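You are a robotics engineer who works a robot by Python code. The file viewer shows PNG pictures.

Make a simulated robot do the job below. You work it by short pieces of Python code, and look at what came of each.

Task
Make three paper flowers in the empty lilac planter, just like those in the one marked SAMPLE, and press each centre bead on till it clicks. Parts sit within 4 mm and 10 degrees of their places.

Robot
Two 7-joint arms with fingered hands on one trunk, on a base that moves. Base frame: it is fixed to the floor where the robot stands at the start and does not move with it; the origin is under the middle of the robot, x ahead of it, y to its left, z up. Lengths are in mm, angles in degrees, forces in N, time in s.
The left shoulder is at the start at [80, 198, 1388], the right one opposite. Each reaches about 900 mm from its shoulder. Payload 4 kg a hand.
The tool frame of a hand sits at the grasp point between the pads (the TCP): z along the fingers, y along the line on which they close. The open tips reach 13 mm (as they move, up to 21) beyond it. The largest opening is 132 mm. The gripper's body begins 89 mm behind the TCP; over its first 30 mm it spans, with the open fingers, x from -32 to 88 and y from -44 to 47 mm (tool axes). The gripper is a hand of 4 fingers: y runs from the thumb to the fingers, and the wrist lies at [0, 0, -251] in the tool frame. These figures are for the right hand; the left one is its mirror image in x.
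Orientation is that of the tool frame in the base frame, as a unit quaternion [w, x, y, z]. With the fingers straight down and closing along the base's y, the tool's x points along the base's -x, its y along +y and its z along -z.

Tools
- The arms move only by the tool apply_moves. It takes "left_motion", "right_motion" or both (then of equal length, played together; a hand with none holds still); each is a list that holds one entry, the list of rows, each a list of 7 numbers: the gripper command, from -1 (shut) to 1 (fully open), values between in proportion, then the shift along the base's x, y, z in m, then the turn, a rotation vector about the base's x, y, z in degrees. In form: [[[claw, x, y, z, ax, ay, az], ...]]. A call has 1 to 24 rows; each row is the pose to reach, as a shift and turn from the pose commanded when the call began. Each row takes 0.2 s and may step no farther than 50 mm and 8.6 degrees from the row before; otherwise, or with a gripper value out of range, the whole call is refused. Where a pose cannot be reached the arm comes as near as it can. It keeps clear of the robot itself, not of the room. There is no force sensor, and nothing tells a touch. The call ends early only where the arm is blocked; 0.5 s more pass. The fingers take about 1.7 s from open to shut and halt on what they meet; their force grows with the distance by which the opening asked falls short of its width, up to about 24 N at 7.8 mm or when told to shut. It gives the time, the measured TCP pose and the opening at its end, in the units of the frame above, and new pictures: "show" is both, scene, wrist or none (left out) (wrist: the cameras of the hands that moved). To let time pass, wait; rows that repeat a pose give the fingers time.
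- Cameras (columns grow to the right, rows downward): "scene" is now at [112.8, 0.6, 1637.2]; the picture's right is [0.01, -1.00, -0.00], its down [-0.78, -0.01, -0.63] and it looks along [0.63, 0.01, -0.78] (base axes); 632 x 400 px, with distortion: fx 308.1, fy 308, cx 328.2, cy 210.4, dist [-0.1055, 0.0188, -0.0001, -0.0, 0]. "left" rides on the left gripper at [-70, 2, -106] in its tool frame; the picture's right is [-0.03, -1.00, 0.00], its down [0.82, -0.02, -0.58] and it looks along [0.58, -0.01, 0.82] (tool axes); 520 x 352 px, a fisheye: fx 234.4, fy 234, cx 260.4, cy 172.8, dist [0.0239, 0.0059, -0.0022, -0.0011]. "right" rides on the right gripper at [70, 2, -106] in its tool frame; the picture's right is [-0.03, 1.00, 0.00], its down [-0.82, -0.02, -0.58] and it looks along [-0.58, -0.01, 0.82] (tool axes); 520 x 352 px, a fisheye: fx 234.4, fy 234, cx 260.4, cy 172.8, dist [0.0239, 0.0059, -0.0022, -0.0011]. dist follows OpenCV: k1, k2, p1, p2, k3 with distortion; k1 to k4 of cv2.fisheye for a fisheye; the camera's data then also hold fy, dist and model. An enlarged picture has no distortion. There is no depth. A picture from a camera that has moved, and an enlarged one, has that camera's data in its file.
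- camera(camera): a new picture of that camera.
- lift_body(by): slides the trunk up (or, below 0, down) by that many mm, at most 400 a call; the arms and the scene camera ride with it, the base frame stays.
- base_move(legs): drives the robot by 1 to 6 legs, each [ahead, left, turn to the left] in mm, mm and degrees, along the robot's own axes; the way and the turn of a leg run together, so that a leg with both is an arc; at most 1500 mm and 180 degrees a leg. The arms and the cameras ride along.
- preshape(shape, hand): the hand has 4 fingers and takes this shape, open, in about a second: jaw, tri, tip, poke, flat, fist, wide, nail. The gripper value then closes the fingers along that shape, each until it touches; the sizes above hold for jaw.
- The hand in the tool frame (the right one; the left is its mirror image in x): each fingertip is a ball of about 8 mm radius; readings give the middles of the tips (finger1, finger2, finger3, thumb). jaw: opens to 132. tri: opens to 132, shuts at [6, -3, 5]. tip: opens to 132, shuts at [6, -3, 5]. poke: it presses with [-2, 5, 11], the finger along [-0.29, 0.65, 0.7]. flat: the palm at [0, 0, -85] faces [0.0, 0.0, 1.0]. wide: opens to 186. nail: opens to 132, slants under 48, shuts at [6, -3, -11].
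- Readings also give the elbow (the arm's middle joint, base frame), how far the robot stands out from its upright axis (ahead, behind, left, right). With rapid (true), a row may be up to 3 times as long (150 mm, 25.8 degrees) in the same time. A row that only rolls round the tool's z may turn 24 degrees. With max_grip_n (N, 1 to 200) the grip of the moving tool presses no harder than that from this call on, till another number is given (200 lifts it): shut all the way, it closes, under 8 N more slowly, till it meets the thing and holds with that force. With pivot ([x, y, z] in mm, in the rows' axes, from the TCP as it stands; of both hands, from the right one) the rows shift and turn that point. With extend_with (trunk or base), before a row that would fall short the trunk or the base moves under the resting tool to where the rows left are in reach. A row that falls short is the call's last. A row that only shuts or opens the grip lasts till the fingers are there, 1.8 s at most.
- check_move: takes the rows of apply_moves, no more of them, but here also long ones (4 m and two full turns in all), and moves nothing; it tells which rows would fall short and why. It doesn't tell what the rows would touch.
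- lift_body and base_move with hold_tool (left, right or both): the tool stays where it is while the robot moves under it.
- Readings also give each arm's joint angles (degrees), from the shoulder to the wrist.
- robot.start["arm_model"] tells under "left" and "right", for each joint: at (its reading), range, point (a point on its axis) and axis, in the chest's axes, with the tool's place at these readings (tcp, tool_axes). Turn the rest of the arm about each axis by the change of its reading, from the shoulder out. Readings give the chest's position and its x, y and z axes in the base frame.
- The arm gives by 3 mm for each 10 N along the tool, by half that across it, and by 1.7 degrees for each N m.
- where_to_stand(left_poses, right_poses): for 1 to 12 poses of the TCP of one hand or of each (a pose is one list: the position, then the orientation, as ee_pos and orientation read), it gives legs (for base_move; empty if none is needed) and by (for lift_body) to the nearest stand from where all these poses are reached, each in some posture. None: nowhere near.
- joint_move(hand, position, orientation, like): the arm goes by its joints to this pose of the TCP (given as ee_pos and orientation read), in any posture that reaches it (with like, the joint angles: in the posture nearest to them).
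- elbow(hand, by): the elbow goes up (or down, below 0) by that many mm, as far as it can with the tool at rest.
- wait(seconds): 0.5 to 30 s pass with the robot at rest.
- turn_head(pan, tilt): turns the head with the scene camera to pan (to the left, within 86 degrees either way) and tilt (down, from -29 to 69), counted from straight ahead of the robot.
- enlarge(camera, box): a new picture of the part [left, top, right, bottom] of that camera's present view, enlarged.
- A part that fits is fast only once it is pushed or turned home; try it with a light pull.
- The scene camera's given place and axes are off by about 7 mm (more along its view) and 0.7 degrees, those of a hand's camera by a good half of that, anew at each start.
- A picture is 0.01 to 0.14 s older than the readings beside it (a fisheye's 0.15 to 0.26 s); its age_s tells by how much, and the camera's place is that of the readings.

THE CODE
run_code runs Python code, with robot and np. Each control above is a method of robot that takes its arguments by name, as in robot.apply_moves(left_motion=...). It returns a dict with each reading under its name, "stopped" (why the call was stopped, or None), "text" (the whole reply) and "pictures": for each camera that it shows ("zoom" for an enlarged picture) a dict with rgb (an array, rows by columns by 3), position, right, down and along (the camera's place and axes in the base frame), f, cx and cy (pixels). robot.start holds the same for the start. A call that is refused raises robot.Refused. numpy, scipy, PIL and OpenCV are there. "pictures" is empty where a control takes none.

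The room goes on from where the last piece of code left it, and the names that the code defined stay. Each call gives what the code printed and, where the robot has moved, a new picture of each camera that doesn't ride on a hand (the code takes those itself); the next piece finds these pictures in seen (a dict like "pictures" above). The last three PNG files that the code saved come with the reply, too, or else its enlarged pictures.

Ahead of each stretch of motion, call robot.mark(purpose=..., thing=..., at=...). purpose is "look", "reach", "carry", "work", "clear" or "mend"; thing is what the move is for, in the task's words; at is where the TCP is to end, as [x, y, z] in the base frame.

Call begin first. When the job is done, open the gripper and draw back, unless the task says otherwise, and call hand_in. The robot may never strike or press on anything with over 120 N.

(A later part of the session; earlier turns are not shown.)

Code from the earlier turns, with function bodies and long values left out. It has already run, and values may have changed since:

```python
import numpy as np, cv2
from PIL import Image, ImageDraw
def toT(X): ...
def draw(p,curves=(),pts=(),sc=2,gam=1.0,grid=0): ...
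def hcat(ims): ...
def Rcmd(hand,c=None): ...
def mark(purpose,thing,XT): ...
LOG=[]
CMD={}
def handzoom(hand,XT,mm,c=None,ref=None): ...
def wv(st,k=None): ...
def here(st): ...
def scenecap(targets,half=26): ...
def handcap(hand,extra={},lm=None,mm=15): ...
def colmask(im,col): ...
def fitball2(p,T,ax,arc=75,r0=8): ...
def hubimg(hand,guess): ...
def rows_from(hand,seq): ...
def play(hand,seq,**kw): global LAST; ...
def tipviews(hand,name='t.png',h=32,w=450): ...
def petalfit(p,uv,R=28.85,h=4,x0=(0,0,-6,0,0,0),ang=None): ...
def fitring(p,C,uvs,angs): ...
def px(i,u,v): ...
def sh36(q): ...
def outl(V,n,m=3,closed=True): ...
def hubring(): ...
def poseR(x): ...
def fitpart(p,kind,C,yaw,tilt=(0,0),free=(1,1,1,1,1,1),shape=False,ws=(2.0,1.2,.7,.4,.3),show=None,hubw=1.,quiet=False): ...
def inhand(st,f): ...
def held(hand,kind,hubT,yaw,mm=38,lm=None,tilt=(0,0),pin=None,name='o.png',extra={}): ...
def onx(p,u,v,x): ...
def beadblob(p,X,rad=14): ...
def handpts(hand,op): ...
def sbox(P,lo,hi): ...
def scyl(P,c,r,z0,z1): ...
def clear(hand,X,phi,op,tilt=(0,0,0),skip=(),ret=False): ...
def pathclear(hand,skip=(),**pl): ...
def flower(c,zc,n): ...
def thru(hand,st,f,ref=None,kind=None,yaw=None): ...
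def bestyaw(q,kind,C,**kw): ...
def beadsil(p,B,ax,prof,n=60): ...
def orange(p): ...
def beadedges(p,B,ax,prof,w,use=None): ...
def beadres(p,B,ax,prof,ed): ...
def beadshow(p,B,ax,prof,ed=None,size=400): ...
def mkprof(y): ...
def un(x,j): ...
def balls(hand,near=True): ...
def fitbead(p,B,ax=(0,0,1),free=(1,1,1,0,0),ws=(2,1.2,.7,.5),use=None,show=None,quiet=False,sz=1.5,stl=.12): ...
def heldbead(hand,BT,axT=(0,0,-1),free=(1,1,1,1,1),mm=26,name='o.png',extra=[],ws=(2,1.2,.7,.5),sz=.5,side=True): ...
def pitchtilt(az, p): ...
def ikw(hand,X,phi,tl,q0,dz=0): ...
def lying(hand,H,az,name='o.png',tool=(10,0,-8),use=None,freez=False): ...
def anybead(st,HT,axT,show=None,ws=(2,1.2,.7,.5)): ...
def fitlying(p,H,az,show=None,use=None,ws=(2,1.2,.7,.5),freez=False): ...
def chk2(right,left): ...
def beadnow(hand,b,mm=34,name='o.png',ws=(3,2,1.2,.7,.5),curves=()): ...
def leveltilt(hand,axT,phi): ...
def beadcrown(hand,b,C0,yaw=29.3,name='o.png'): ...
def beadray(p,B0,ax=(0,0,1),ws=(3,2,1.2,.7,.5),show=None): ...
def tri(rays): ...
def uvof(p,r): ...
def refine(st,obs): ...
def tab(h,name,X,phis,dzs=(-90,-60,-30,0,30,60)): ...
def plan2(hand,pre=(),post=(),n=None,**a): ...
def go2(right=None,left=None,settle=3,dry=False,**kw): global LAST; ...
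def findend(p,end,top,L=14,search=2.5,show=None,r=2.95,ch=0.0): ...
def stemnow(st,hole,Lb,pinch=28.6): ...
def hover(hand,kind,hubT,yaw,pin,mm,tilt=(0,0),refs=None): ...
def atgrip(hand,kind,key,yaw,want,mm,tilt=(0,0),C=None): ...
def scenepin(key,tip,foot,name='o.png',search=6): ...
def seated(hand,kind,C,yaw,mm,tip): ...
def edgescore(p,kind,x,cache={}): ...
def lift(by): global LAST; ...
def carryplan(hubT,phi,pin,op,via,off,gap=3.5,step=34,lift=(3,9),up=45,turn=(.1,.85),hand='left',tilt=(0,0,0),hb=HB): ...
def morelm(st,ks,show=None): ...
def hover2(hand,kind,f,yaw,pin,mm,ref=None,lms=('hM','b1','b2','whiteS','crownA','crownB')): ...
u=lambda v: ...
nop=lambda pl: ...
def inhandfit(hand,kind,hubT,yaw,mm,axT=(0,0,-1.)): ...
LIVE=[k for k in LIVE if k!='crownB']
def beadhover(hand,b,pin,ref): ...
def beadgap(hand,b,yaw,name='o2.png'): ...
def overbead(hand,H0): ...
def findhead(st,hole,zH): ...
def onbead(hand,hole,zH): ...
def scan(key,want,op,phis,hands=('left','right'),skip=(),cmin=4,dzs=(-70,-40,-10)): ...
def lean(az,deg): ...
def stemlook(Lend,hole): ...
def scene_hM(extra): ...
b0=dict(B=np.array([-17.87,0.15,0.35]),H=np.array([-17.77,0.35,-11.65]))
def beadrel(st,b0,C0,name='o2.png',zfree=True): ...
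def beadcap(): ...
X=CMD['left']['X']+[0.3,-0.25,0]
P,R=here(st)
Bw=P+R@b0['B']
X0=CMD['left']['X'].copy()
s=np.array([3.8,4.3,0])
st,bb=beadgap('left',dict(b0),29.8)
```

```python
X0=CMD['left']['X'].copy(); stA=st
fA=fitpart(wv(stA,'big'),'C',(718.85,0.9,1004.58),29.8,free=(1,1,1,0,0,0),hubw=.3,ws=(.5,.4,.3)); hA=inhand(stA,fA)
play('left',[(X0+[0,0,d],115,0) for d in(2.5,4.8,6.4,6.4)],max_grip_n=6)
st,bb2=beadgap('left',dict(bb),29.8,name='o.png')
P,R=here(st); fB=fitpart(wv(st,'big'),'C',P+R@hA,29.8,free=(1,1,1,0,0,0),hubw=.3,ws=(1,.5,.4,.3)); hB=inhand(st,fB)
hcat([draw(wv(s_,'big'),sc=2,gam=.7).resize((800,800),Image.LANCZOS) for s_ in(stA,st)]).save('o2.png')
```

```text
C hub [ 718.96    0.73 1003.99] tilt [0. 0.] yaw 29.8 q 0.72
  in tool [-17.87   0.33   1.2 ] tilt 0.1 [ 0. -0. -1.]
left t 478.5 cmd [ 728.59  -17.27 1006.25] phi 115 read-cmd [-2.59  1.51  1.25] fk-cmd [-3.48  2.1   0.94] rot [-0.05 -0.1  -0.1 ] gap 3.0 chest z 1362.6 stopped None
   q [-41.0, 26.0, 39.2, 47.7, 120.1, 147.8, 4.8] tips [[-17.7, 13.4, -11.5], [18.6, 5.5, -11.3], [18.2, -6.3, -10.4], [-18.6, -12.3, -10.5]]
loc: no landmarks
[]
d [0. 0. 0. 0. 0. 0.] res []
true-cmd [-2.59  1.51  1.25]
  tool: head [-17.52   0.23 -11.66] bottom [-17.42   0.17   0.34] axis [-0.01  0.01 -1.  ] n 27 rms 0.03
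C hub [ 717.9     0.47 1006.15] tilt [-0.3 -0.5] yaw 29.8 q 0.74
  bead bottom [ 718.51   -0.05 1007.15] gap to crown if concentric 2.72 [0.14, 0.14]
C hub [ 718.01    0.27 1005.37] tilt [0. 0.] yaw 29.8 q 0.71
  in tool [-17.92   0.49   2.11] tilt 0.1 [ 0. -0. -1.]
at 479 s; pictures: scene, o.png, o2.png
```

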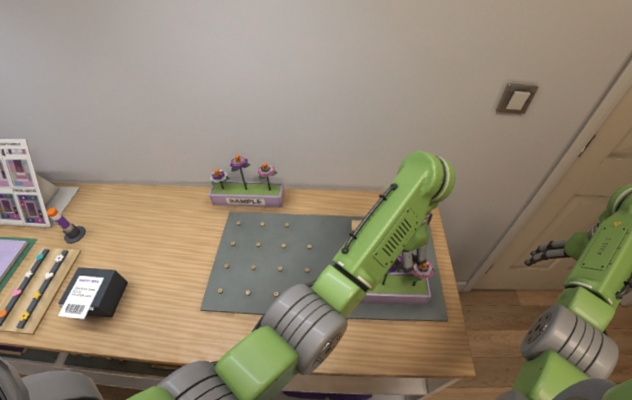

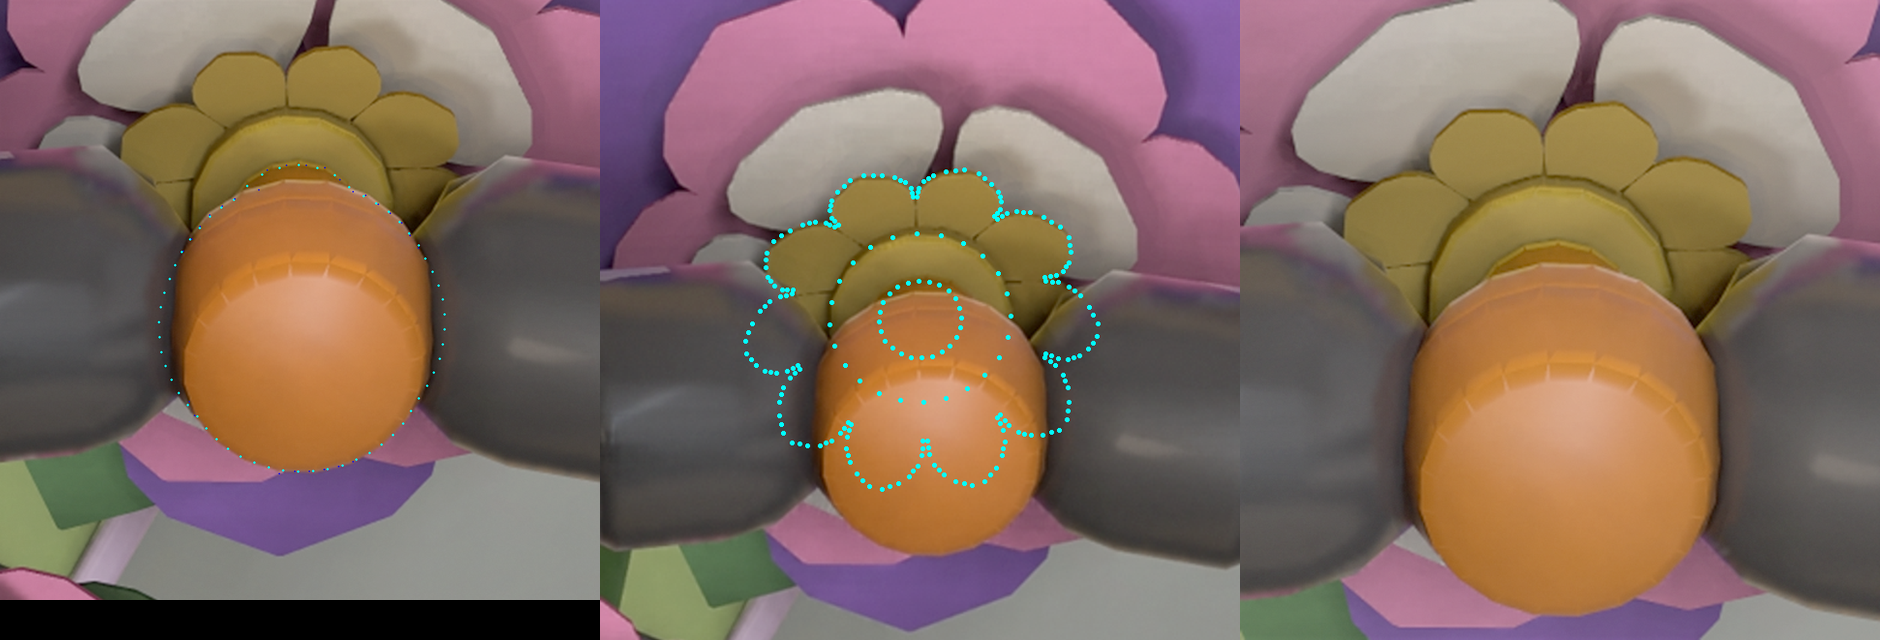

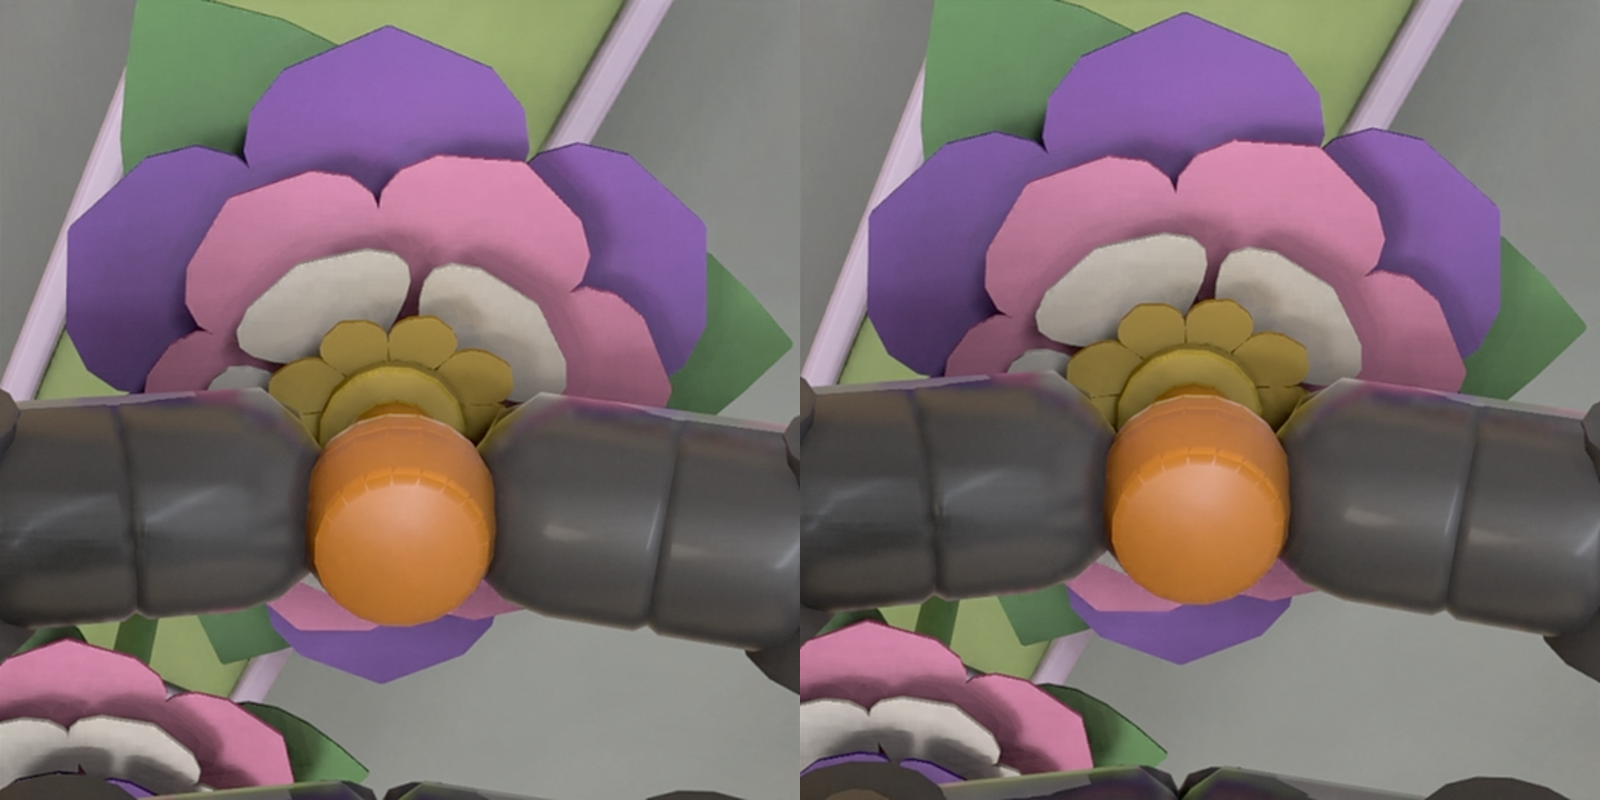

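```python
for t,c,r in LOG:
    if 336<t<346: print(t,c['left']['X'],(toT(r['left_ee_pos'])-c['left']['X']).round(1),r['left_finger_gap'],r['left_fingertips'])
```

```text
337.3 [713.27 -65.26 969.13] [-0.5  0.2  3.3] 3.5 [[-18.1, 3.2, -11.5], [17.6, 13.3, -11.4], [18.6, -11.7, -12.0], [-18.4, -7.3, -11.7]]
338.2 [713.27 -65.26 974.73] [-0.9  0.7  1. ] 3.4 [[-18.1, 3.2, -11.5], [17.6, 13.3, -11.4], [18.6, -11.7, -12.0], [-18.4, -7.3, -11.7]]
341.9 [712.97 -65.26 992.  ] [-2.1  1.6  0.4] 0.0 [[-18.1, 4.4, -10.7], [17.9, 6.6, -10.2], [17.7, -6.3, -10.2], [-17.8, -6.7, -10.0]]
344.0 [713.07 -64.46 980.5 ] [-0.  -1.5  9.1] 0.0 [[-18.2, 3.8, -9.9], [18.7, 5.3, -12.7], [18.0, -6.0, -11.6], [-17.8, -6.7, -10.0]]
345.3 [713.07 -64.46 994.5 ] [-0.6  0.1  1.5] 0.0 [[-18.2, 3.8, -9.9], [18.0, 5.2, -10.8], [17.9, -4.2, -11.7], [-17.8, -6.7, -10.0]]
at 479 s; pictures: none, as the robot has not moved
```

```python
X0=CMD['left']['X'].copy(); X=X0+[0,0,-3.0]
play('left',[(X0+[0,0,-1.6],115,0),(X,115,0),(X,115,14),(X,115,28)],max_grip_n=4)
st=beadcap(); P,R=here(st); sh=[]
H0=P+R@np.array([-17.5,0,-12.5]); st['z']['bead']=handzoom('left',H0-[0,0,2],20)
bh=findhead(st,H0,1017.4); print('head in tool',bh['H'].round(2))
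hcat([draw(wv(st,'big'),sc=2,gam=.7).resize((800,800),Image.LANCZOS),Image.open('o2.png')]).save('o2.png')
```

```text
left t 480.7 cmd [ 728.59  -17.27 1003.25] phi 115 read-cmd [-1.    2.49  1.95] fk-cmd [-2.57  3.09  1.6 ] rot [-0.05 -0.1  -0.1 ] gap 28.1 chest z 1362.7 stopped None
   q [-40.9, 26.0, 38.7, 48.0, 120.4, 147.3, 5.2] tips [[-18.2, 22.7, -11.1], [18.7, 22.6, -11.2], [18.8, -21.6, -10.7], [-18.7, -21.9, -10.6]]
loc: no landmarks
  tool: head [-16.52   5.68 -12.31] bottom [-16.52   5.29  -0.32] axis [-0.    0.03 -1.  ] n 19 rms 0.02
head [ 715.46   -2.19 1017.49] at known z [ 715.48   -2.23 1017.4 ] [-1.8 -0.7]
head in tool [-16.52   5.68 -12.31]
at 481 s; pictures: scene, o2.png
```

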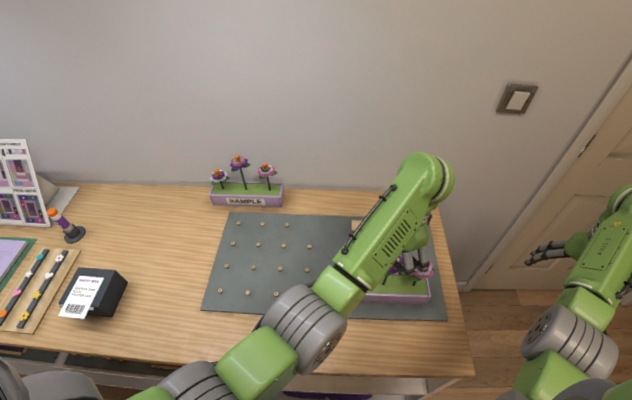

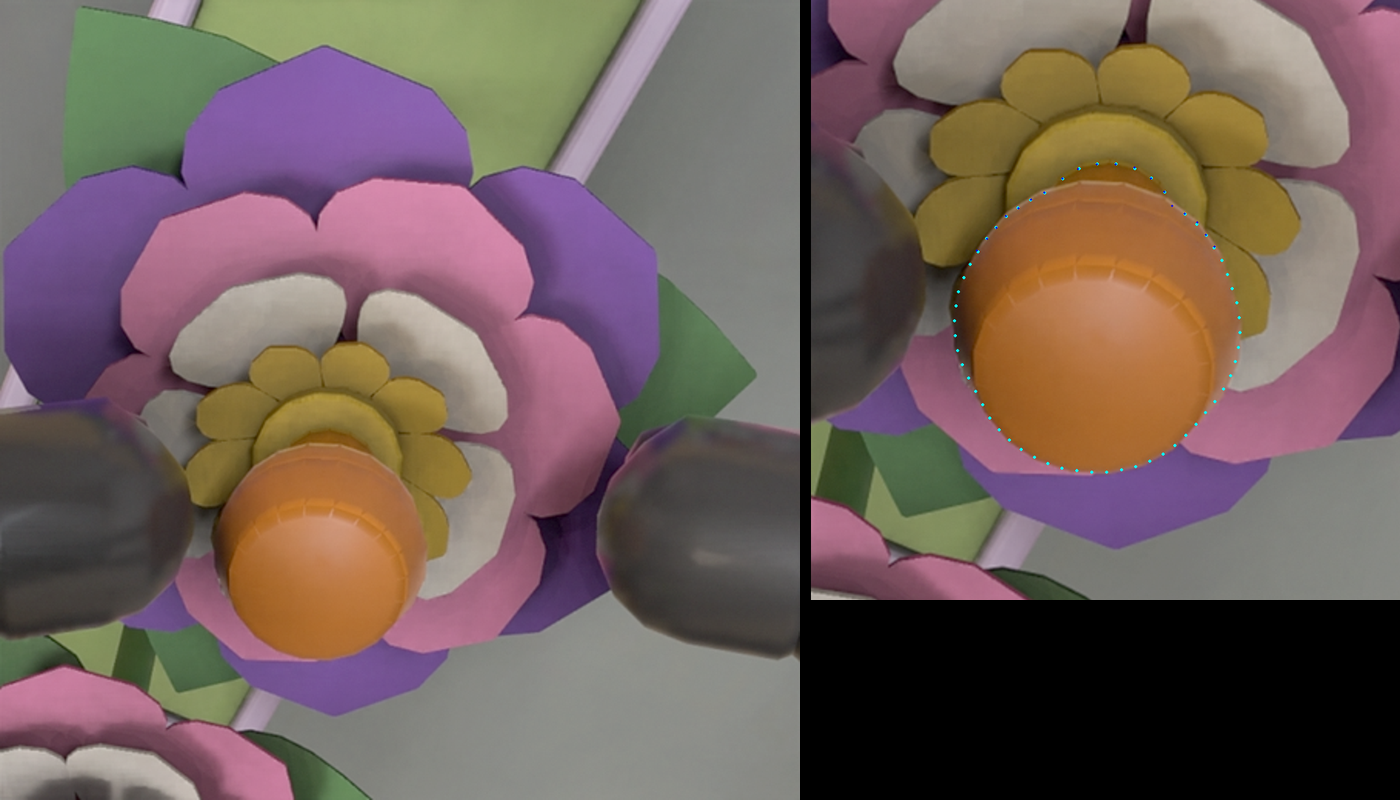

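```python
X0=CMD['left']['X'].copy(); Rl=Rcmd('left'); s1=Rl@np.array([0,5.3,0]); s2=Rl@np.array([-34.5,5.5,0])
Xh=X0+s2; Xh[2]=1022.6
mark('work','centre bead',Xh+[4.5,3,-11.5])
play('left',[(X0+s1*.8+[0,0,1.2],115,28),(X0+s1+[0,0,7],115,28),(X0+s1+[0,0,17],115,28),(X0+s1*.8+s2*.2+[0,0,24],115,22),(X0+s1*.35+s2*.65+[0,0,24.5],115,6),(Xh+[0,0,3],115,0),(Xh,115,0),(Xh,115,0),(Xh,115,0)],max_grip_n=200)
st=handcap('left',{'big':(18,0,12,34)},lm=LIVE); P,R=here(st); sh=[]
H0=P+R@np.array([18,0.2,6.4]); st['z']['bead']=handzoom('left',H0-[0,0,2],20)
bh=findhead(st,H0,H0[2]); print('head in tool',bh['H'].round(2))
fC=fitpart(wv(st,'big'),'C',bh['Hw']-[0,0,13.1]+[0.4,0.3,0],29.8,tilt=(1.3,-1.8),free=(1,1,1,0,0,0),hubw=.3,show=sh,ws=(1.5,1,.7,.4,.3)); inhand(st,fC)
hcat([draw(wv(st,'big'),sc=2,gam=.7).resize((700,700),Image.LANCZOS),Image.open('o2.png')]+sh).save('o2.png')
```

```text
left t 483.0 cmd [ 709.03   11.67 1022.6 ] phi 115 read-cmd [-1.42  2.71  2.2 ] fk-cmd [-4.37  3.    1.34] rot [-0.05 -0.1  -0.1 ] gap 0.1 chest z 1362.7 stopped None
   q [-39.9, 14.9, 54.0, 47.3, 112.4, 156.8, -4.0] tips [[-18.4, 4.7, -10.2], [16.9, 5.6, -10.0], [17.5, -5.7, -10.1], [-18.1, -7.3, -11.4]]
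loc left ['hM'] dropped [] d [-0.7  -0.91  0.07 -0.02  0.02 -0.  ] maxres 0.01 true-cmd [-2.13  1.79  2.27]
  tool: head [18.41 -0.2   8.35] bottom [18.46 -0.63 20.34] axis [-0.    0.04 -1.  ] n 18 rms 0.02
head [ 714.85   -3.16 1016.54] at known z [ 714.16   -1.88 1018.49] [-2.  -0.6]
head in tool [18.41 -0.2   8.35]
C hub [ 714.65   -2.24 1003.95] tilt [ 1.3 -1.8] yaw 29.8 q 0.72
  in tool [17.48 -0.4  20.94] tilt 2.2 [ 0.01  0.04 -1.  ]
at 483 s; pictures: scene, o2.png
```

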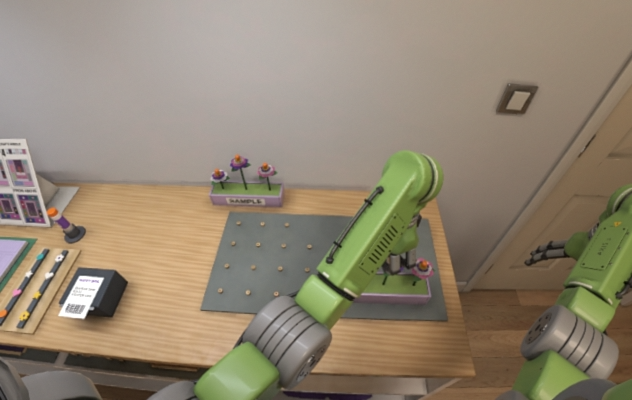

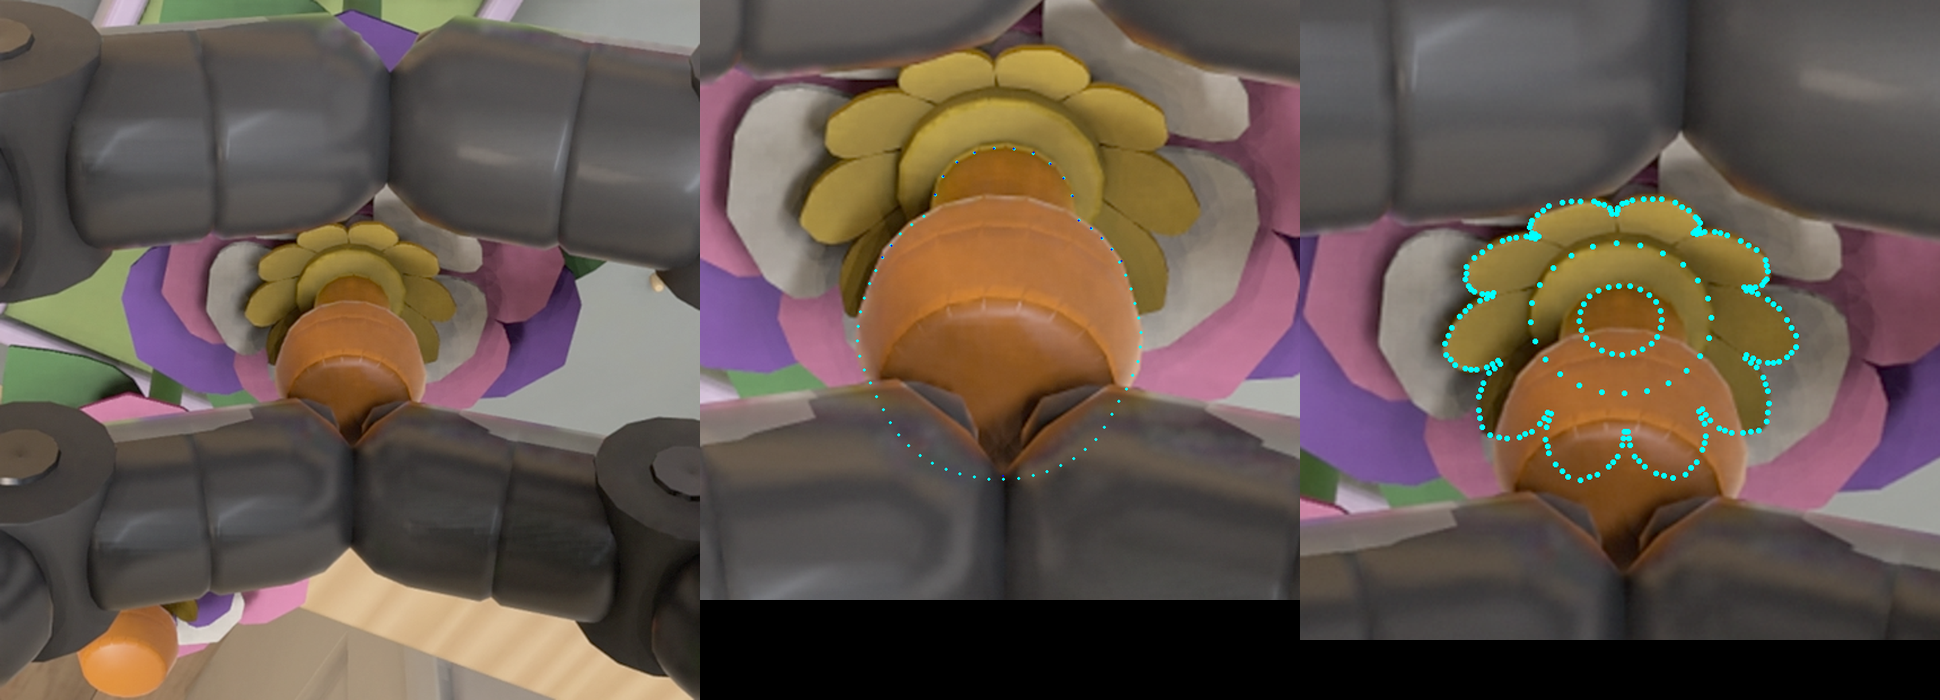

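```python
X0=CMD['left']['X'].copy(); s=np.array([4.5,2.7,0]); c0=Rcmd('left')@np.array([-0.1,-0.2,0])
seq=[X0+c0+[0,0,-2.5],X0+c0+[0,0,-4.8],X0+c0+[0,0,-6.3],X0+c0+s*.5+[0,0,-6.6],X0+c0+s+[0,0,-6.8],X0+c0+s+[0,0,-9],X0+c0+s+[0,0,-11.3],X0+c0+s+[0,0,-13.3],X0+c0+s+[0,0,-13.3]]
play('left',[(x,115,0) for x in seq])
st=handcap('left',{'big':(18,0,8,34)},lm=LIVE); P,R=here(st); sh=[]
H0=P+R@np.array([18,0,2.3]); st['z']['bead']=handzoom('left',H0-[0,0,2],20)
bh=findhead(st,H0,H0[2]); print('head in tool',bh['H'].round(2))
fC=fitpart(wv(st,'big'),'C',bh['Hw']-[0,0,13.1],29.8,tilt=(0,0),free=(1,1,1,0,0,0),hubw=.3,show=sh,ws=(1.5,1,.7,.4,.3)); inhand(st,fC)
hcat([draw(wv(st,'big'),sc=2,gam=.7).resize((700,700),Image.LANCZOS),Image.open('o2.png')]+sh).save('o2.png')
```

```text
left t 485.3 cmd [ 713.67   14.55 1009.3 ] phi 115 read-cmd [-0.11  1.57 10.1 ] fk-cmd [-1.61  1.43 10.98] rot [-0.84 -0.75 -0.1 ] gap 0.1 chest z 1366.9 stopped None
   q [-39.0, 14.5, 54.0, 46.3, 118.2, 150.4, 0.8] tips [[-17.8, 3.0, -11.2], [18.4, 5.1, -12.3], [18.3, -5.2, -11.7], [-18.6, -5.8, -12.7]]
loc left ['hM'] dropped [] d [-0.51 -0.55  0.05 -0.01  0.01 -0.  ] maxres 0.0 true-cmd [-0.62  1.02 10.15]
  tool: head [18.07  0.18  2.34] bottom [17.86  0.21 14.34] axis [ 0.02 -0.   -1.  ] n 18 rms 0.01
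head [ 720.52   -0.92 1017.35] at known z [ 720.5    -0.89 1017.39] [ 0.  -0.3]
head in tool [18.07  0.18  2.34]
C hub [ 720.18   -0.93 1003.49] tilt [0. 0.] yaw 29.8 q 0.72
  in tool [17.75  0.54 16.2 ] tilt 0.8 [ 0.01 -0.   -1.  ]
at 485 s; pictures: scene, o2.png
```

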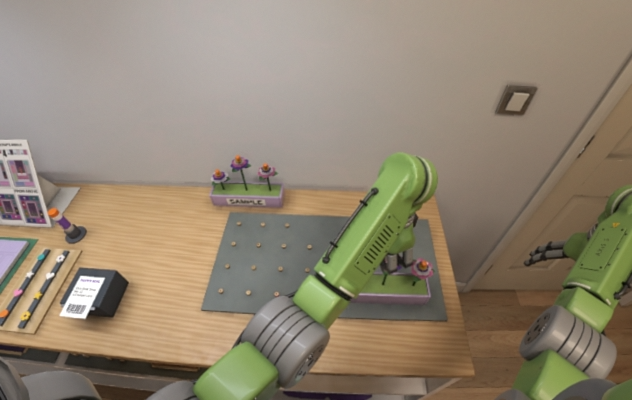

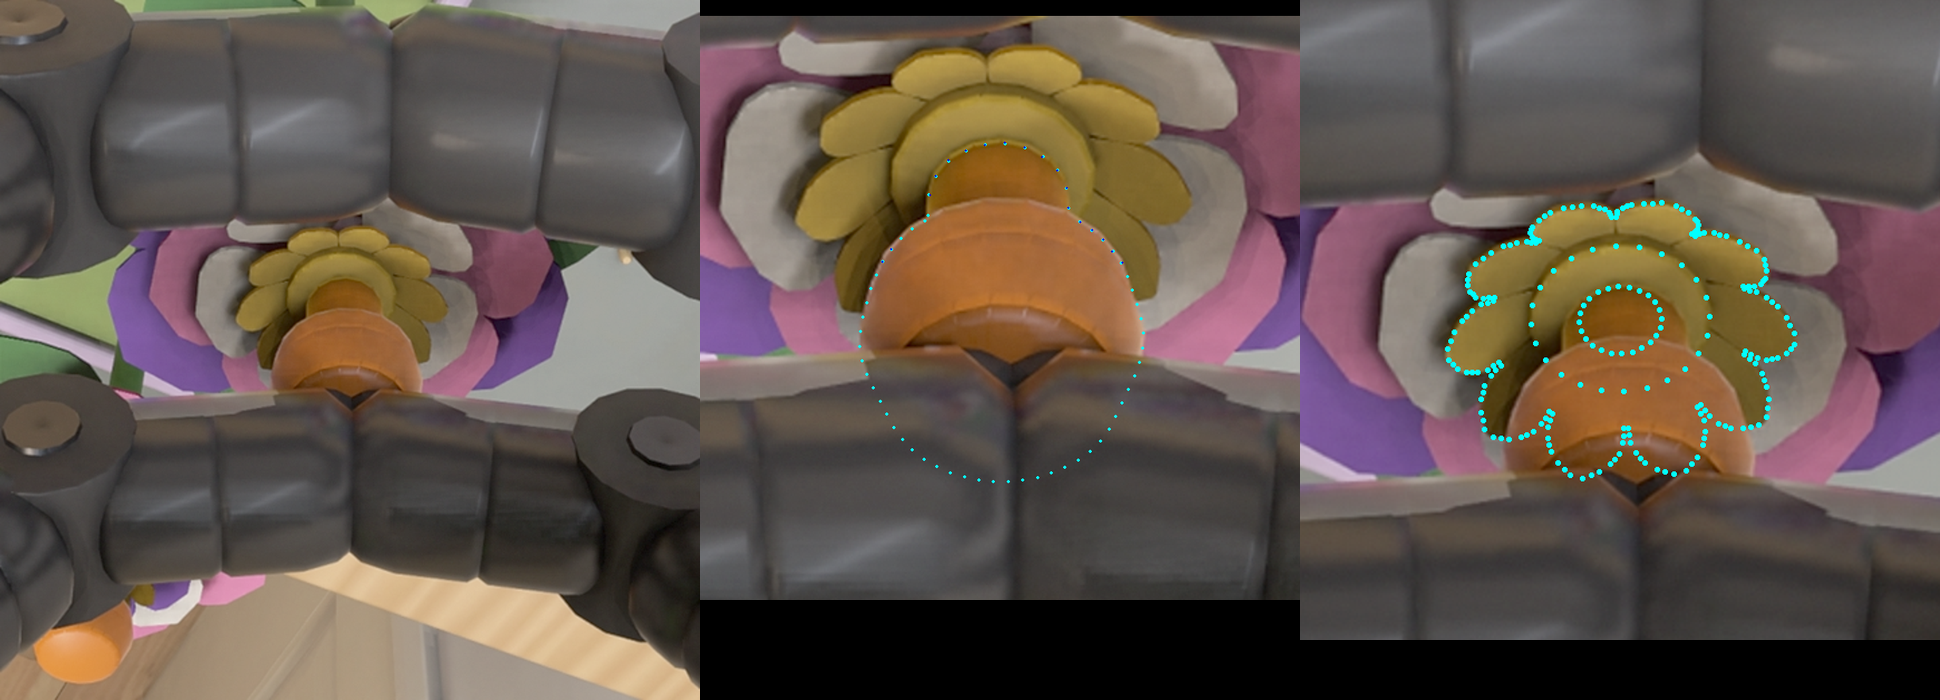

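```python
X0=CMD['left']['X'].copy()
mark('clear','centre bead',X0+[0,0,15])
play('left',[(X0+[0,0,d],115,0) for d in(3.5,6.5,8.2,9.4,10.8,15)])
st=handcap('left',{'big':(18,0,12,34)},lm=LIVE); P,R=here(st); sh=[]
H0=np.array([719,0,1017.4]); st['z']['bead']=handzoom('left',H0-[0,0,2],20)
bh=findhead(st,H0,1017.4); print('head in tool',bh['H'].round(2))
fC=fitpart(wv(st,'big'),'C',bh['Hw']-[0,0,13.1],29.8,tilt=(0,0),free=(1,1,1,1,1,1),hubw=.3,show=sh,ws=(1.5,1,.7,.4,.3)); inhand(st,fC)
hcat([draw(wv(st,'big'),sc=2,gam=.7).resize((700,700),Image.LANCZOS),Image.open('o2.png')]+sh).save('o2.png')
```

```text
left t 486.7 cmd [ 713.67   14.55 1024.3 ] phi 115 read-cmd [-2.5   1.92  1.3 ] fk-cmd [-2.4   1.58  2.28] rot [-0.15 -0.06 -0.1 ] gap 0.1 chest z 1367.0 stopped None
   q [-39.2, 14.4, 56.5, 43.9, 116.1, 152.6, -0.9] tips [[-17.8, 3.0, -11.2], [18.5, 5.1, -11.3], [17.8, -5.0, -10.9], [-18.6, -5.8, -12.7]]
loc left ['hM'] dropped [] d [ 0.08  1.39 -0.19  0.03 -0.    0.  ] maxres 0.01 true-cmd [-2.42  3.3   1.11]
  tool: head [21.21  0.53  7.78] bottom [21.22  0.44 19.78] axis [-0.    0.01 -1.  ] n 18 rms 0.04
head [ 719.71   -1.62 1017.66] at known z [ 719.81   -1.81 1017.4 ] [-0.5 -0.1]
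head in tool [21.21  0.53  7.78]
C hub [ 718.25    0.63 1007.59] tilt [ 1.1 -0. ] yaw 29.8 q 0.79
  in tool [18.54  0.91 17.85] tilt 1.2 [ 0.02  0.01 -1.  ]
at 487 s; pictures: scene, o2.png
```

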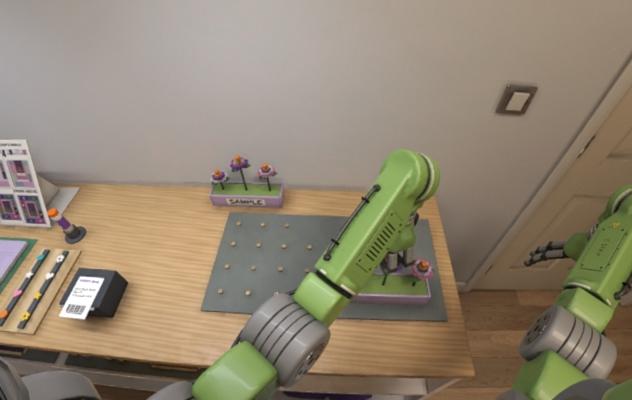

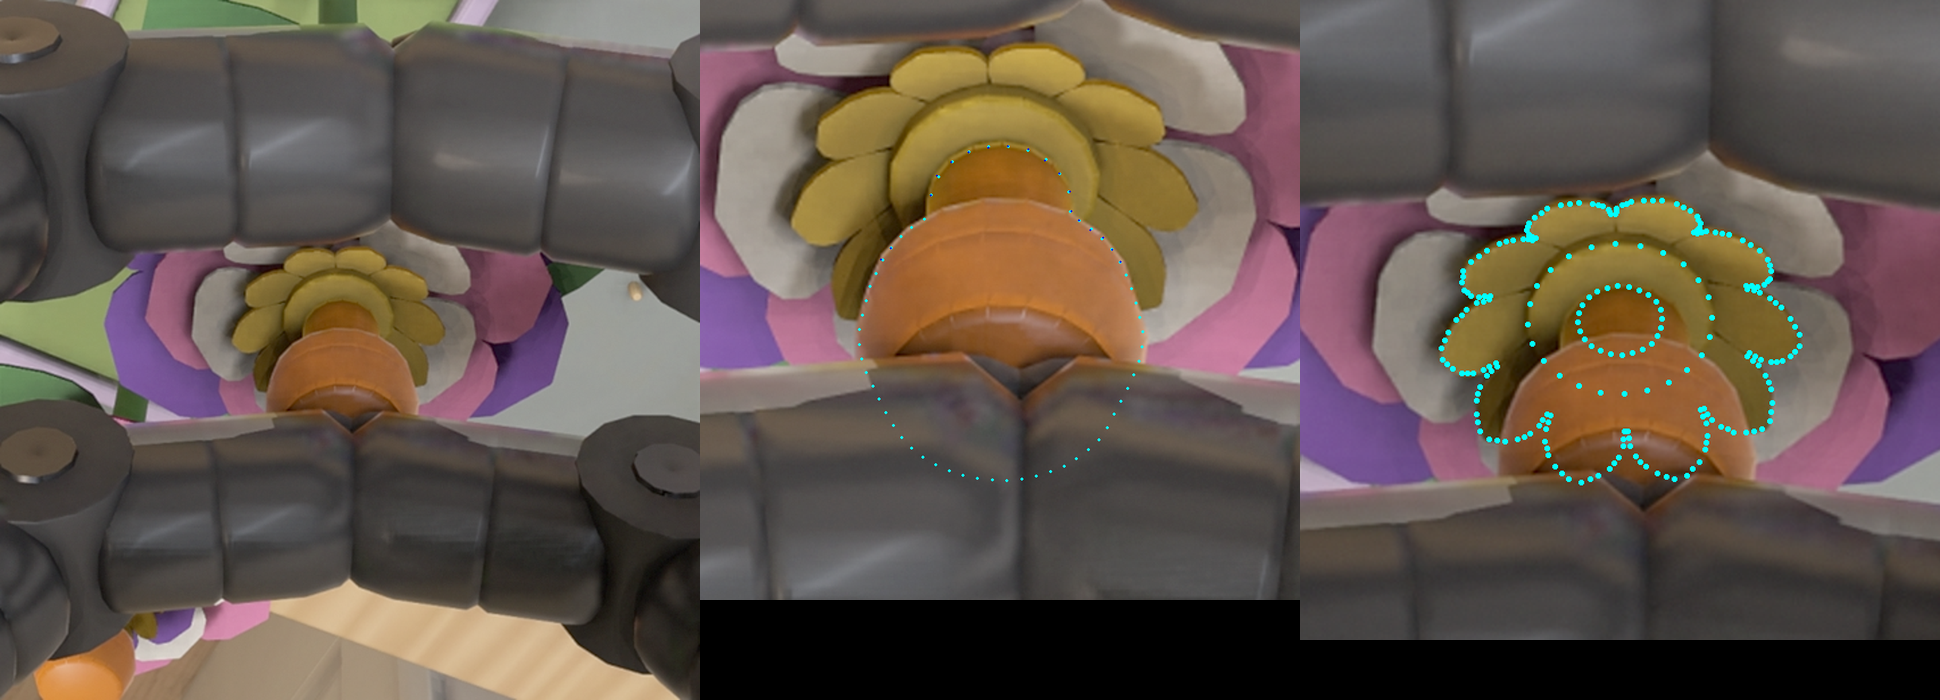

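```python
st=handcap('left',{'big':(18,0,22,42)},lm=LIVE); P,R=here(st); sh=[]
print('TCP',P.round(2),'age',st['z']['big'].get('age_s'))
for z0 in(990.7,993.5):
    d=np.array([0.42,-0.91])*(0.64*(993.5-z0))
    fL=fitpart(wv(st,'big'),'L',(718.4+d[0],0.4+d[1],z0),57.3,tilt=(0.5,0),free=(1,1,1,0,0,1),hubw=0,show=sh,ws=(1.5,1,.7,.4,.3)); inhand(st,fL)
st['z']['bead']=handzoom('left',np.array([719,0,1012]),20)
fC=fitpart(wv(st,'bead'),'C',(719.2,-1,1005),29.8,tilt=(0.5,0),free=(1,1,1,0,0,1),hubw=.5,show=sh,ws=(1.5,1,.7,.4,.3)); inhand(st,fC)
hcat([i.resize((600,600)) for i in sh]).save('o2.png')
s3=scenecap({'p':(719,0,950,75)}); hcat([draw(wv(s3,'p'),sc=1,gam=.7),draw(wv(st,None),sc=2,gam=.7)]).save('o.png')
```

```text
loc left ['hM'] dropped [] d [ 0.08  1.38 -0.19  0.03 -0.    0.  ] maxres 0.01 true-cmd [-2.42  3.3   1.11]
TCP [ 711.25   17.84 1025.41] age 0.22
L hub [718.54  -0.47 993.97] tilt [0.5 0. ] yaw 56.8 q 0.76
  in tool [19.63  1.11 31.47] tilt 0.6 [ 0.01  0.   -1.  ]
L hub [718.38  -0.01 994.42] tilt [0.5 0. ] yaw 56.8 q 0.76
  in tool [19.15  1.06 31.02] tilt 0.6 [ 0.01  0.   -1.  ]
C hub [ 718.35    0.45 1007.43] tilt [0.5 0. ] yaw 29.7 q 0.72
  in tool [18.74  0.89 18.01] tilt 0.6 [ 0.01  0.   -1.  ]
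at 487 s; pictures: o2.png, o.png
```

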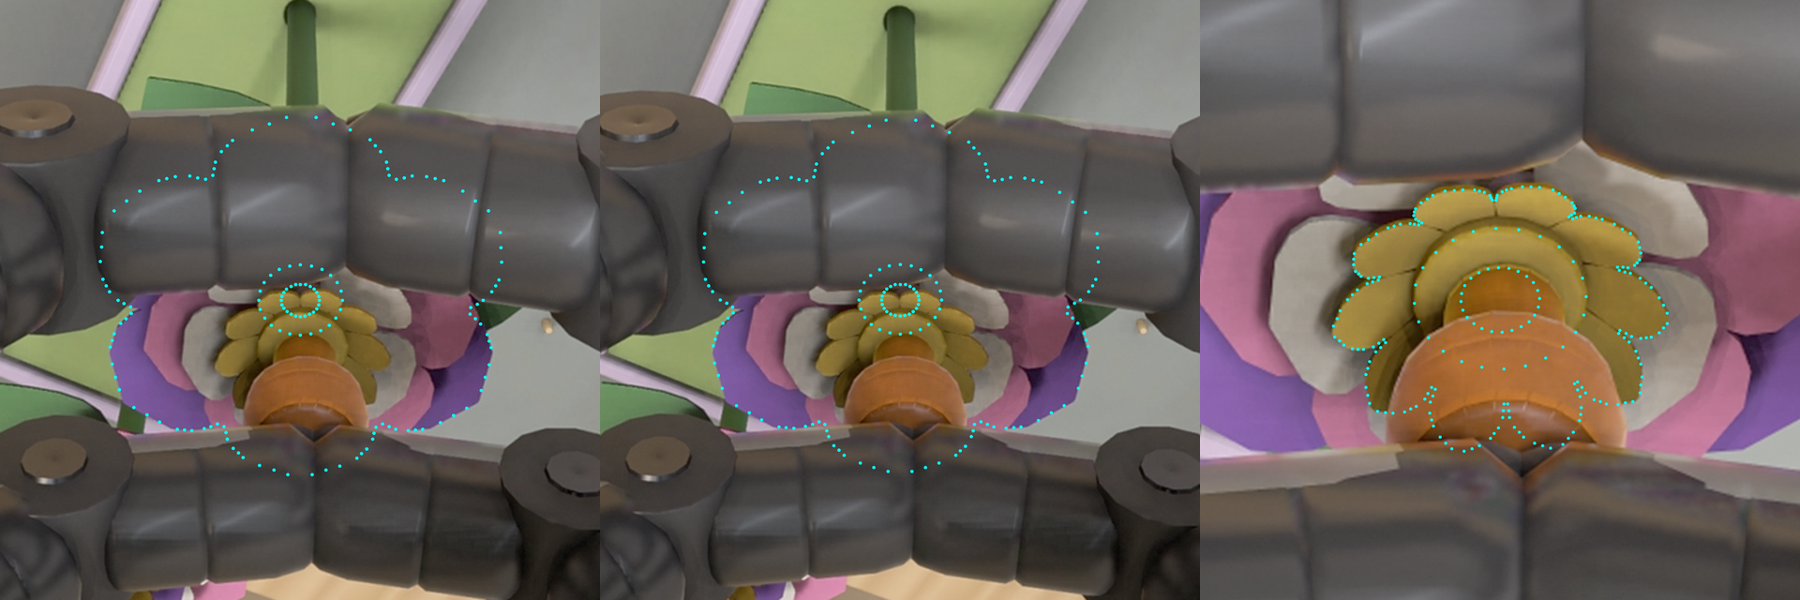

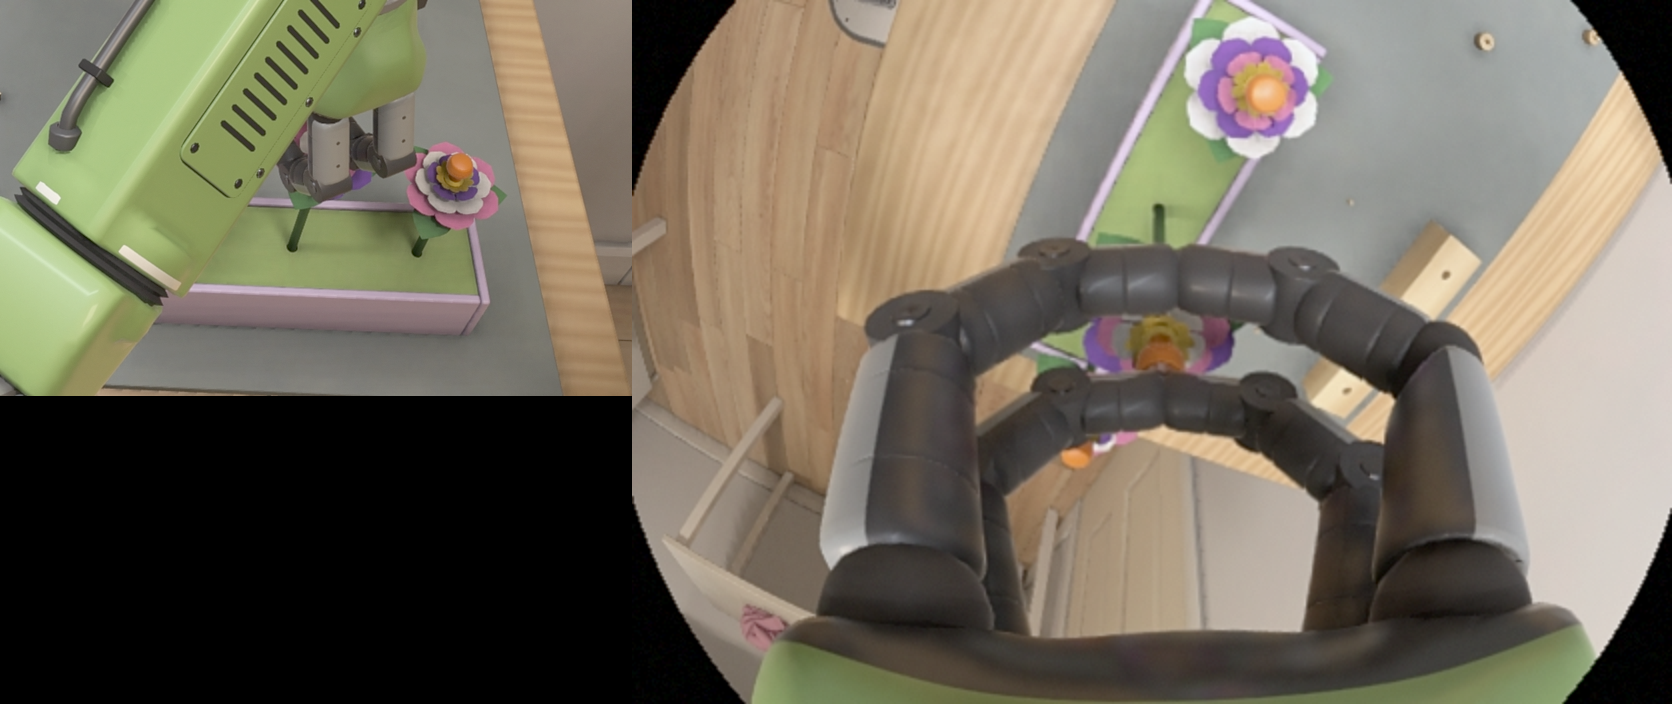

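```python
X0=CMD['left']['X'].copy(); X=X0+[0.5,-0.3,-4.6]
mark('mend','tall flower',X)
play('left',[(X0+(X-X0)*.4,115,0),(X0+(X-X0)*.8,115,0),(X,115,0),(X,115,0)])
def standcheck(zt=18):
    st=handcap('left',{'big':(18,0,zt+6,42),'cr':(18,0,zt-4,20)},lm=LIVE); P,R=here(st); sh=[]
    best=None
    for dx,dy in[(0,0),(3,0),(-3,0),(0,3),(0,-3),(3,3),(-3,-3),(3,-3),(-3,3)]:
        f_=fitpart(wv(st,'cr'),'C',P+R@np.array([18.5+dx,0.5+dy,zt]),29.8,tilt=(0,0),free=(1,1,0,0,0,0),hubw=.5,ws=(2,1.2,.7,.4,.3),quiet=True)
        sc=edgescore(wv(st,'cr'),'C',f_) if False else f_['q']
        if best is None or sc>best[0]: best=(sc,f_)
    fC=fitpart(wv(st,'cr'),'C',best[1]['C'],29.8,tilt=(0,0),free=(1,1,1,0,0,1),hubw=.5,show=sh,ws=(.7,.5,.4,.3)); inhand(st,fC)
    fL=fitpart(wv(st,'big'),'L',fC['C']-[0,0,13.4],57,tilt=(0,0),free=(1,1,1,0,0,1),hubw=0,show=sh,ws=(1.2,.7,.4,.3)); inhand(st,fL)
    hcat([draw(wv(st,'cr'),sc=2,gam=.7).resize((640,640),Image.LANCZOS)]+sh).save('o2.png'); return st,fC
st,fC=standcheck(17.5)
```

```text
left t 487.6 cmd [ 714.17   14.25 1019.7 ] phi 115 read-cmd [-0.75  1.63  2.  ] fk-cmd [-1.98  1.59  2.95] rot [-0.15 -0.06 -0.1 ] gap 0.1 chest z 1367.0 stopped None
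   q [-39.2, 14.7, 55.3, 44.5, 116.7, 151.8, -0.3] tips [[-17.8, 3.0, -11.2], [18.5, 5.1, -11.3], [17.8, -5.0, -10.9], [-18.6, -5.8, -12.7]]
loc left ['hM'] dropped [] d [-1.17  0.65 -0.21  0.02  0.02 -0.  ] maxres 0.01 true-cmd [-1.92  2.27  1.79]
C hub [ 718.82   -0.15 1003.37] tilt [0. 0.] yaw 29.7 q 0.74
  in tool [17.86  1.06 18.15] tilt 0.1 [ 0.  0. -1.]
L hub [718.59  -0.34 990.96] tilt [0. 0.] yaw 56.9 q 0.76
  in tool [17.91  1.34 30.56] tilt 0.1 [ 0.  0. -1.]
at 488 s; pictures: scene, o2.png
```

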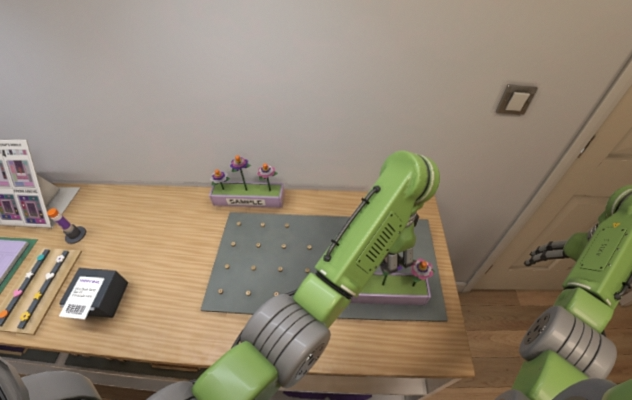

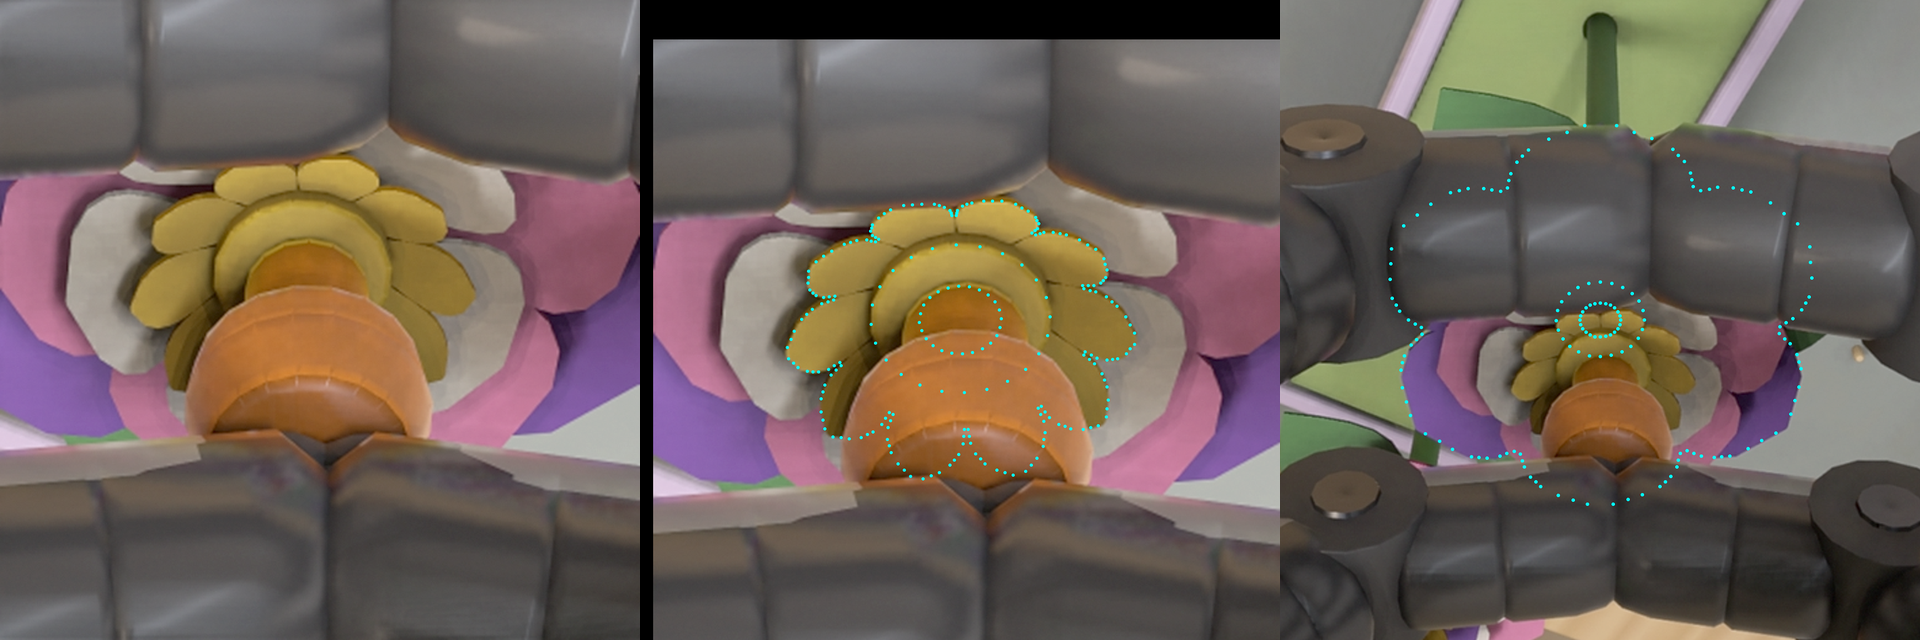

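```python
X=CMD['left']['X'].copy()
mark('clear','tall flower',X+[0,0,8])
play('left',[(X+[0,0,0.1],115,3.5),(X+[0,0,0.4],115,7),(X+[0,0,0.9],115,11),(X+[0,0,2],115,15),(X+[0,0,4.5],115,20),(X+[0,0,7],115,25)],max_grip_n=4)
st,fC=standcheck(24.5)
```

```text
left t 490.0 cmd [ 714.17   14.25 1026.7 ] phi 115 read-cmd [-1.82  3.5   1.1 ] fk-cmd [-2.92  2.19  2.34] rot [-0.15 -0.06 -0.1 ] gap 22.7 chest z 1367.0 stopped None
   q [-39.2, 14.5, 57.0, 43.4, 115.6, 153.1, -1.4] tips [[-17.6, 20.0, -11.6], [17.7, 20.6, -11.0], [17.8, -21.9, -10.2], [-18.2, -19.2, -11.4]]
loc left ['hM'] dropped [] d [-0.29 -0.29  0.03 -0.01  0.01 -0.  ] maxres 0.0 true-cmd [-2.11  3.21  1.13]
C hub [ 716.14   -0.6  1004.91] tilt [0. 0.] yaw 30.3 q 0.64
  in tool [18.04  3.91 22.95] tilt 0.1 [ 0.  0. -1.]
L hub [716.34  -0.47 991.32] tilt [0. 0.] yaw 56.8 q 0.74
  in tool [17.98  3.67 36.54] tilt 0.1 [ 0.  0. -1.]
at 490 s; pictures: scene, o2.png
```

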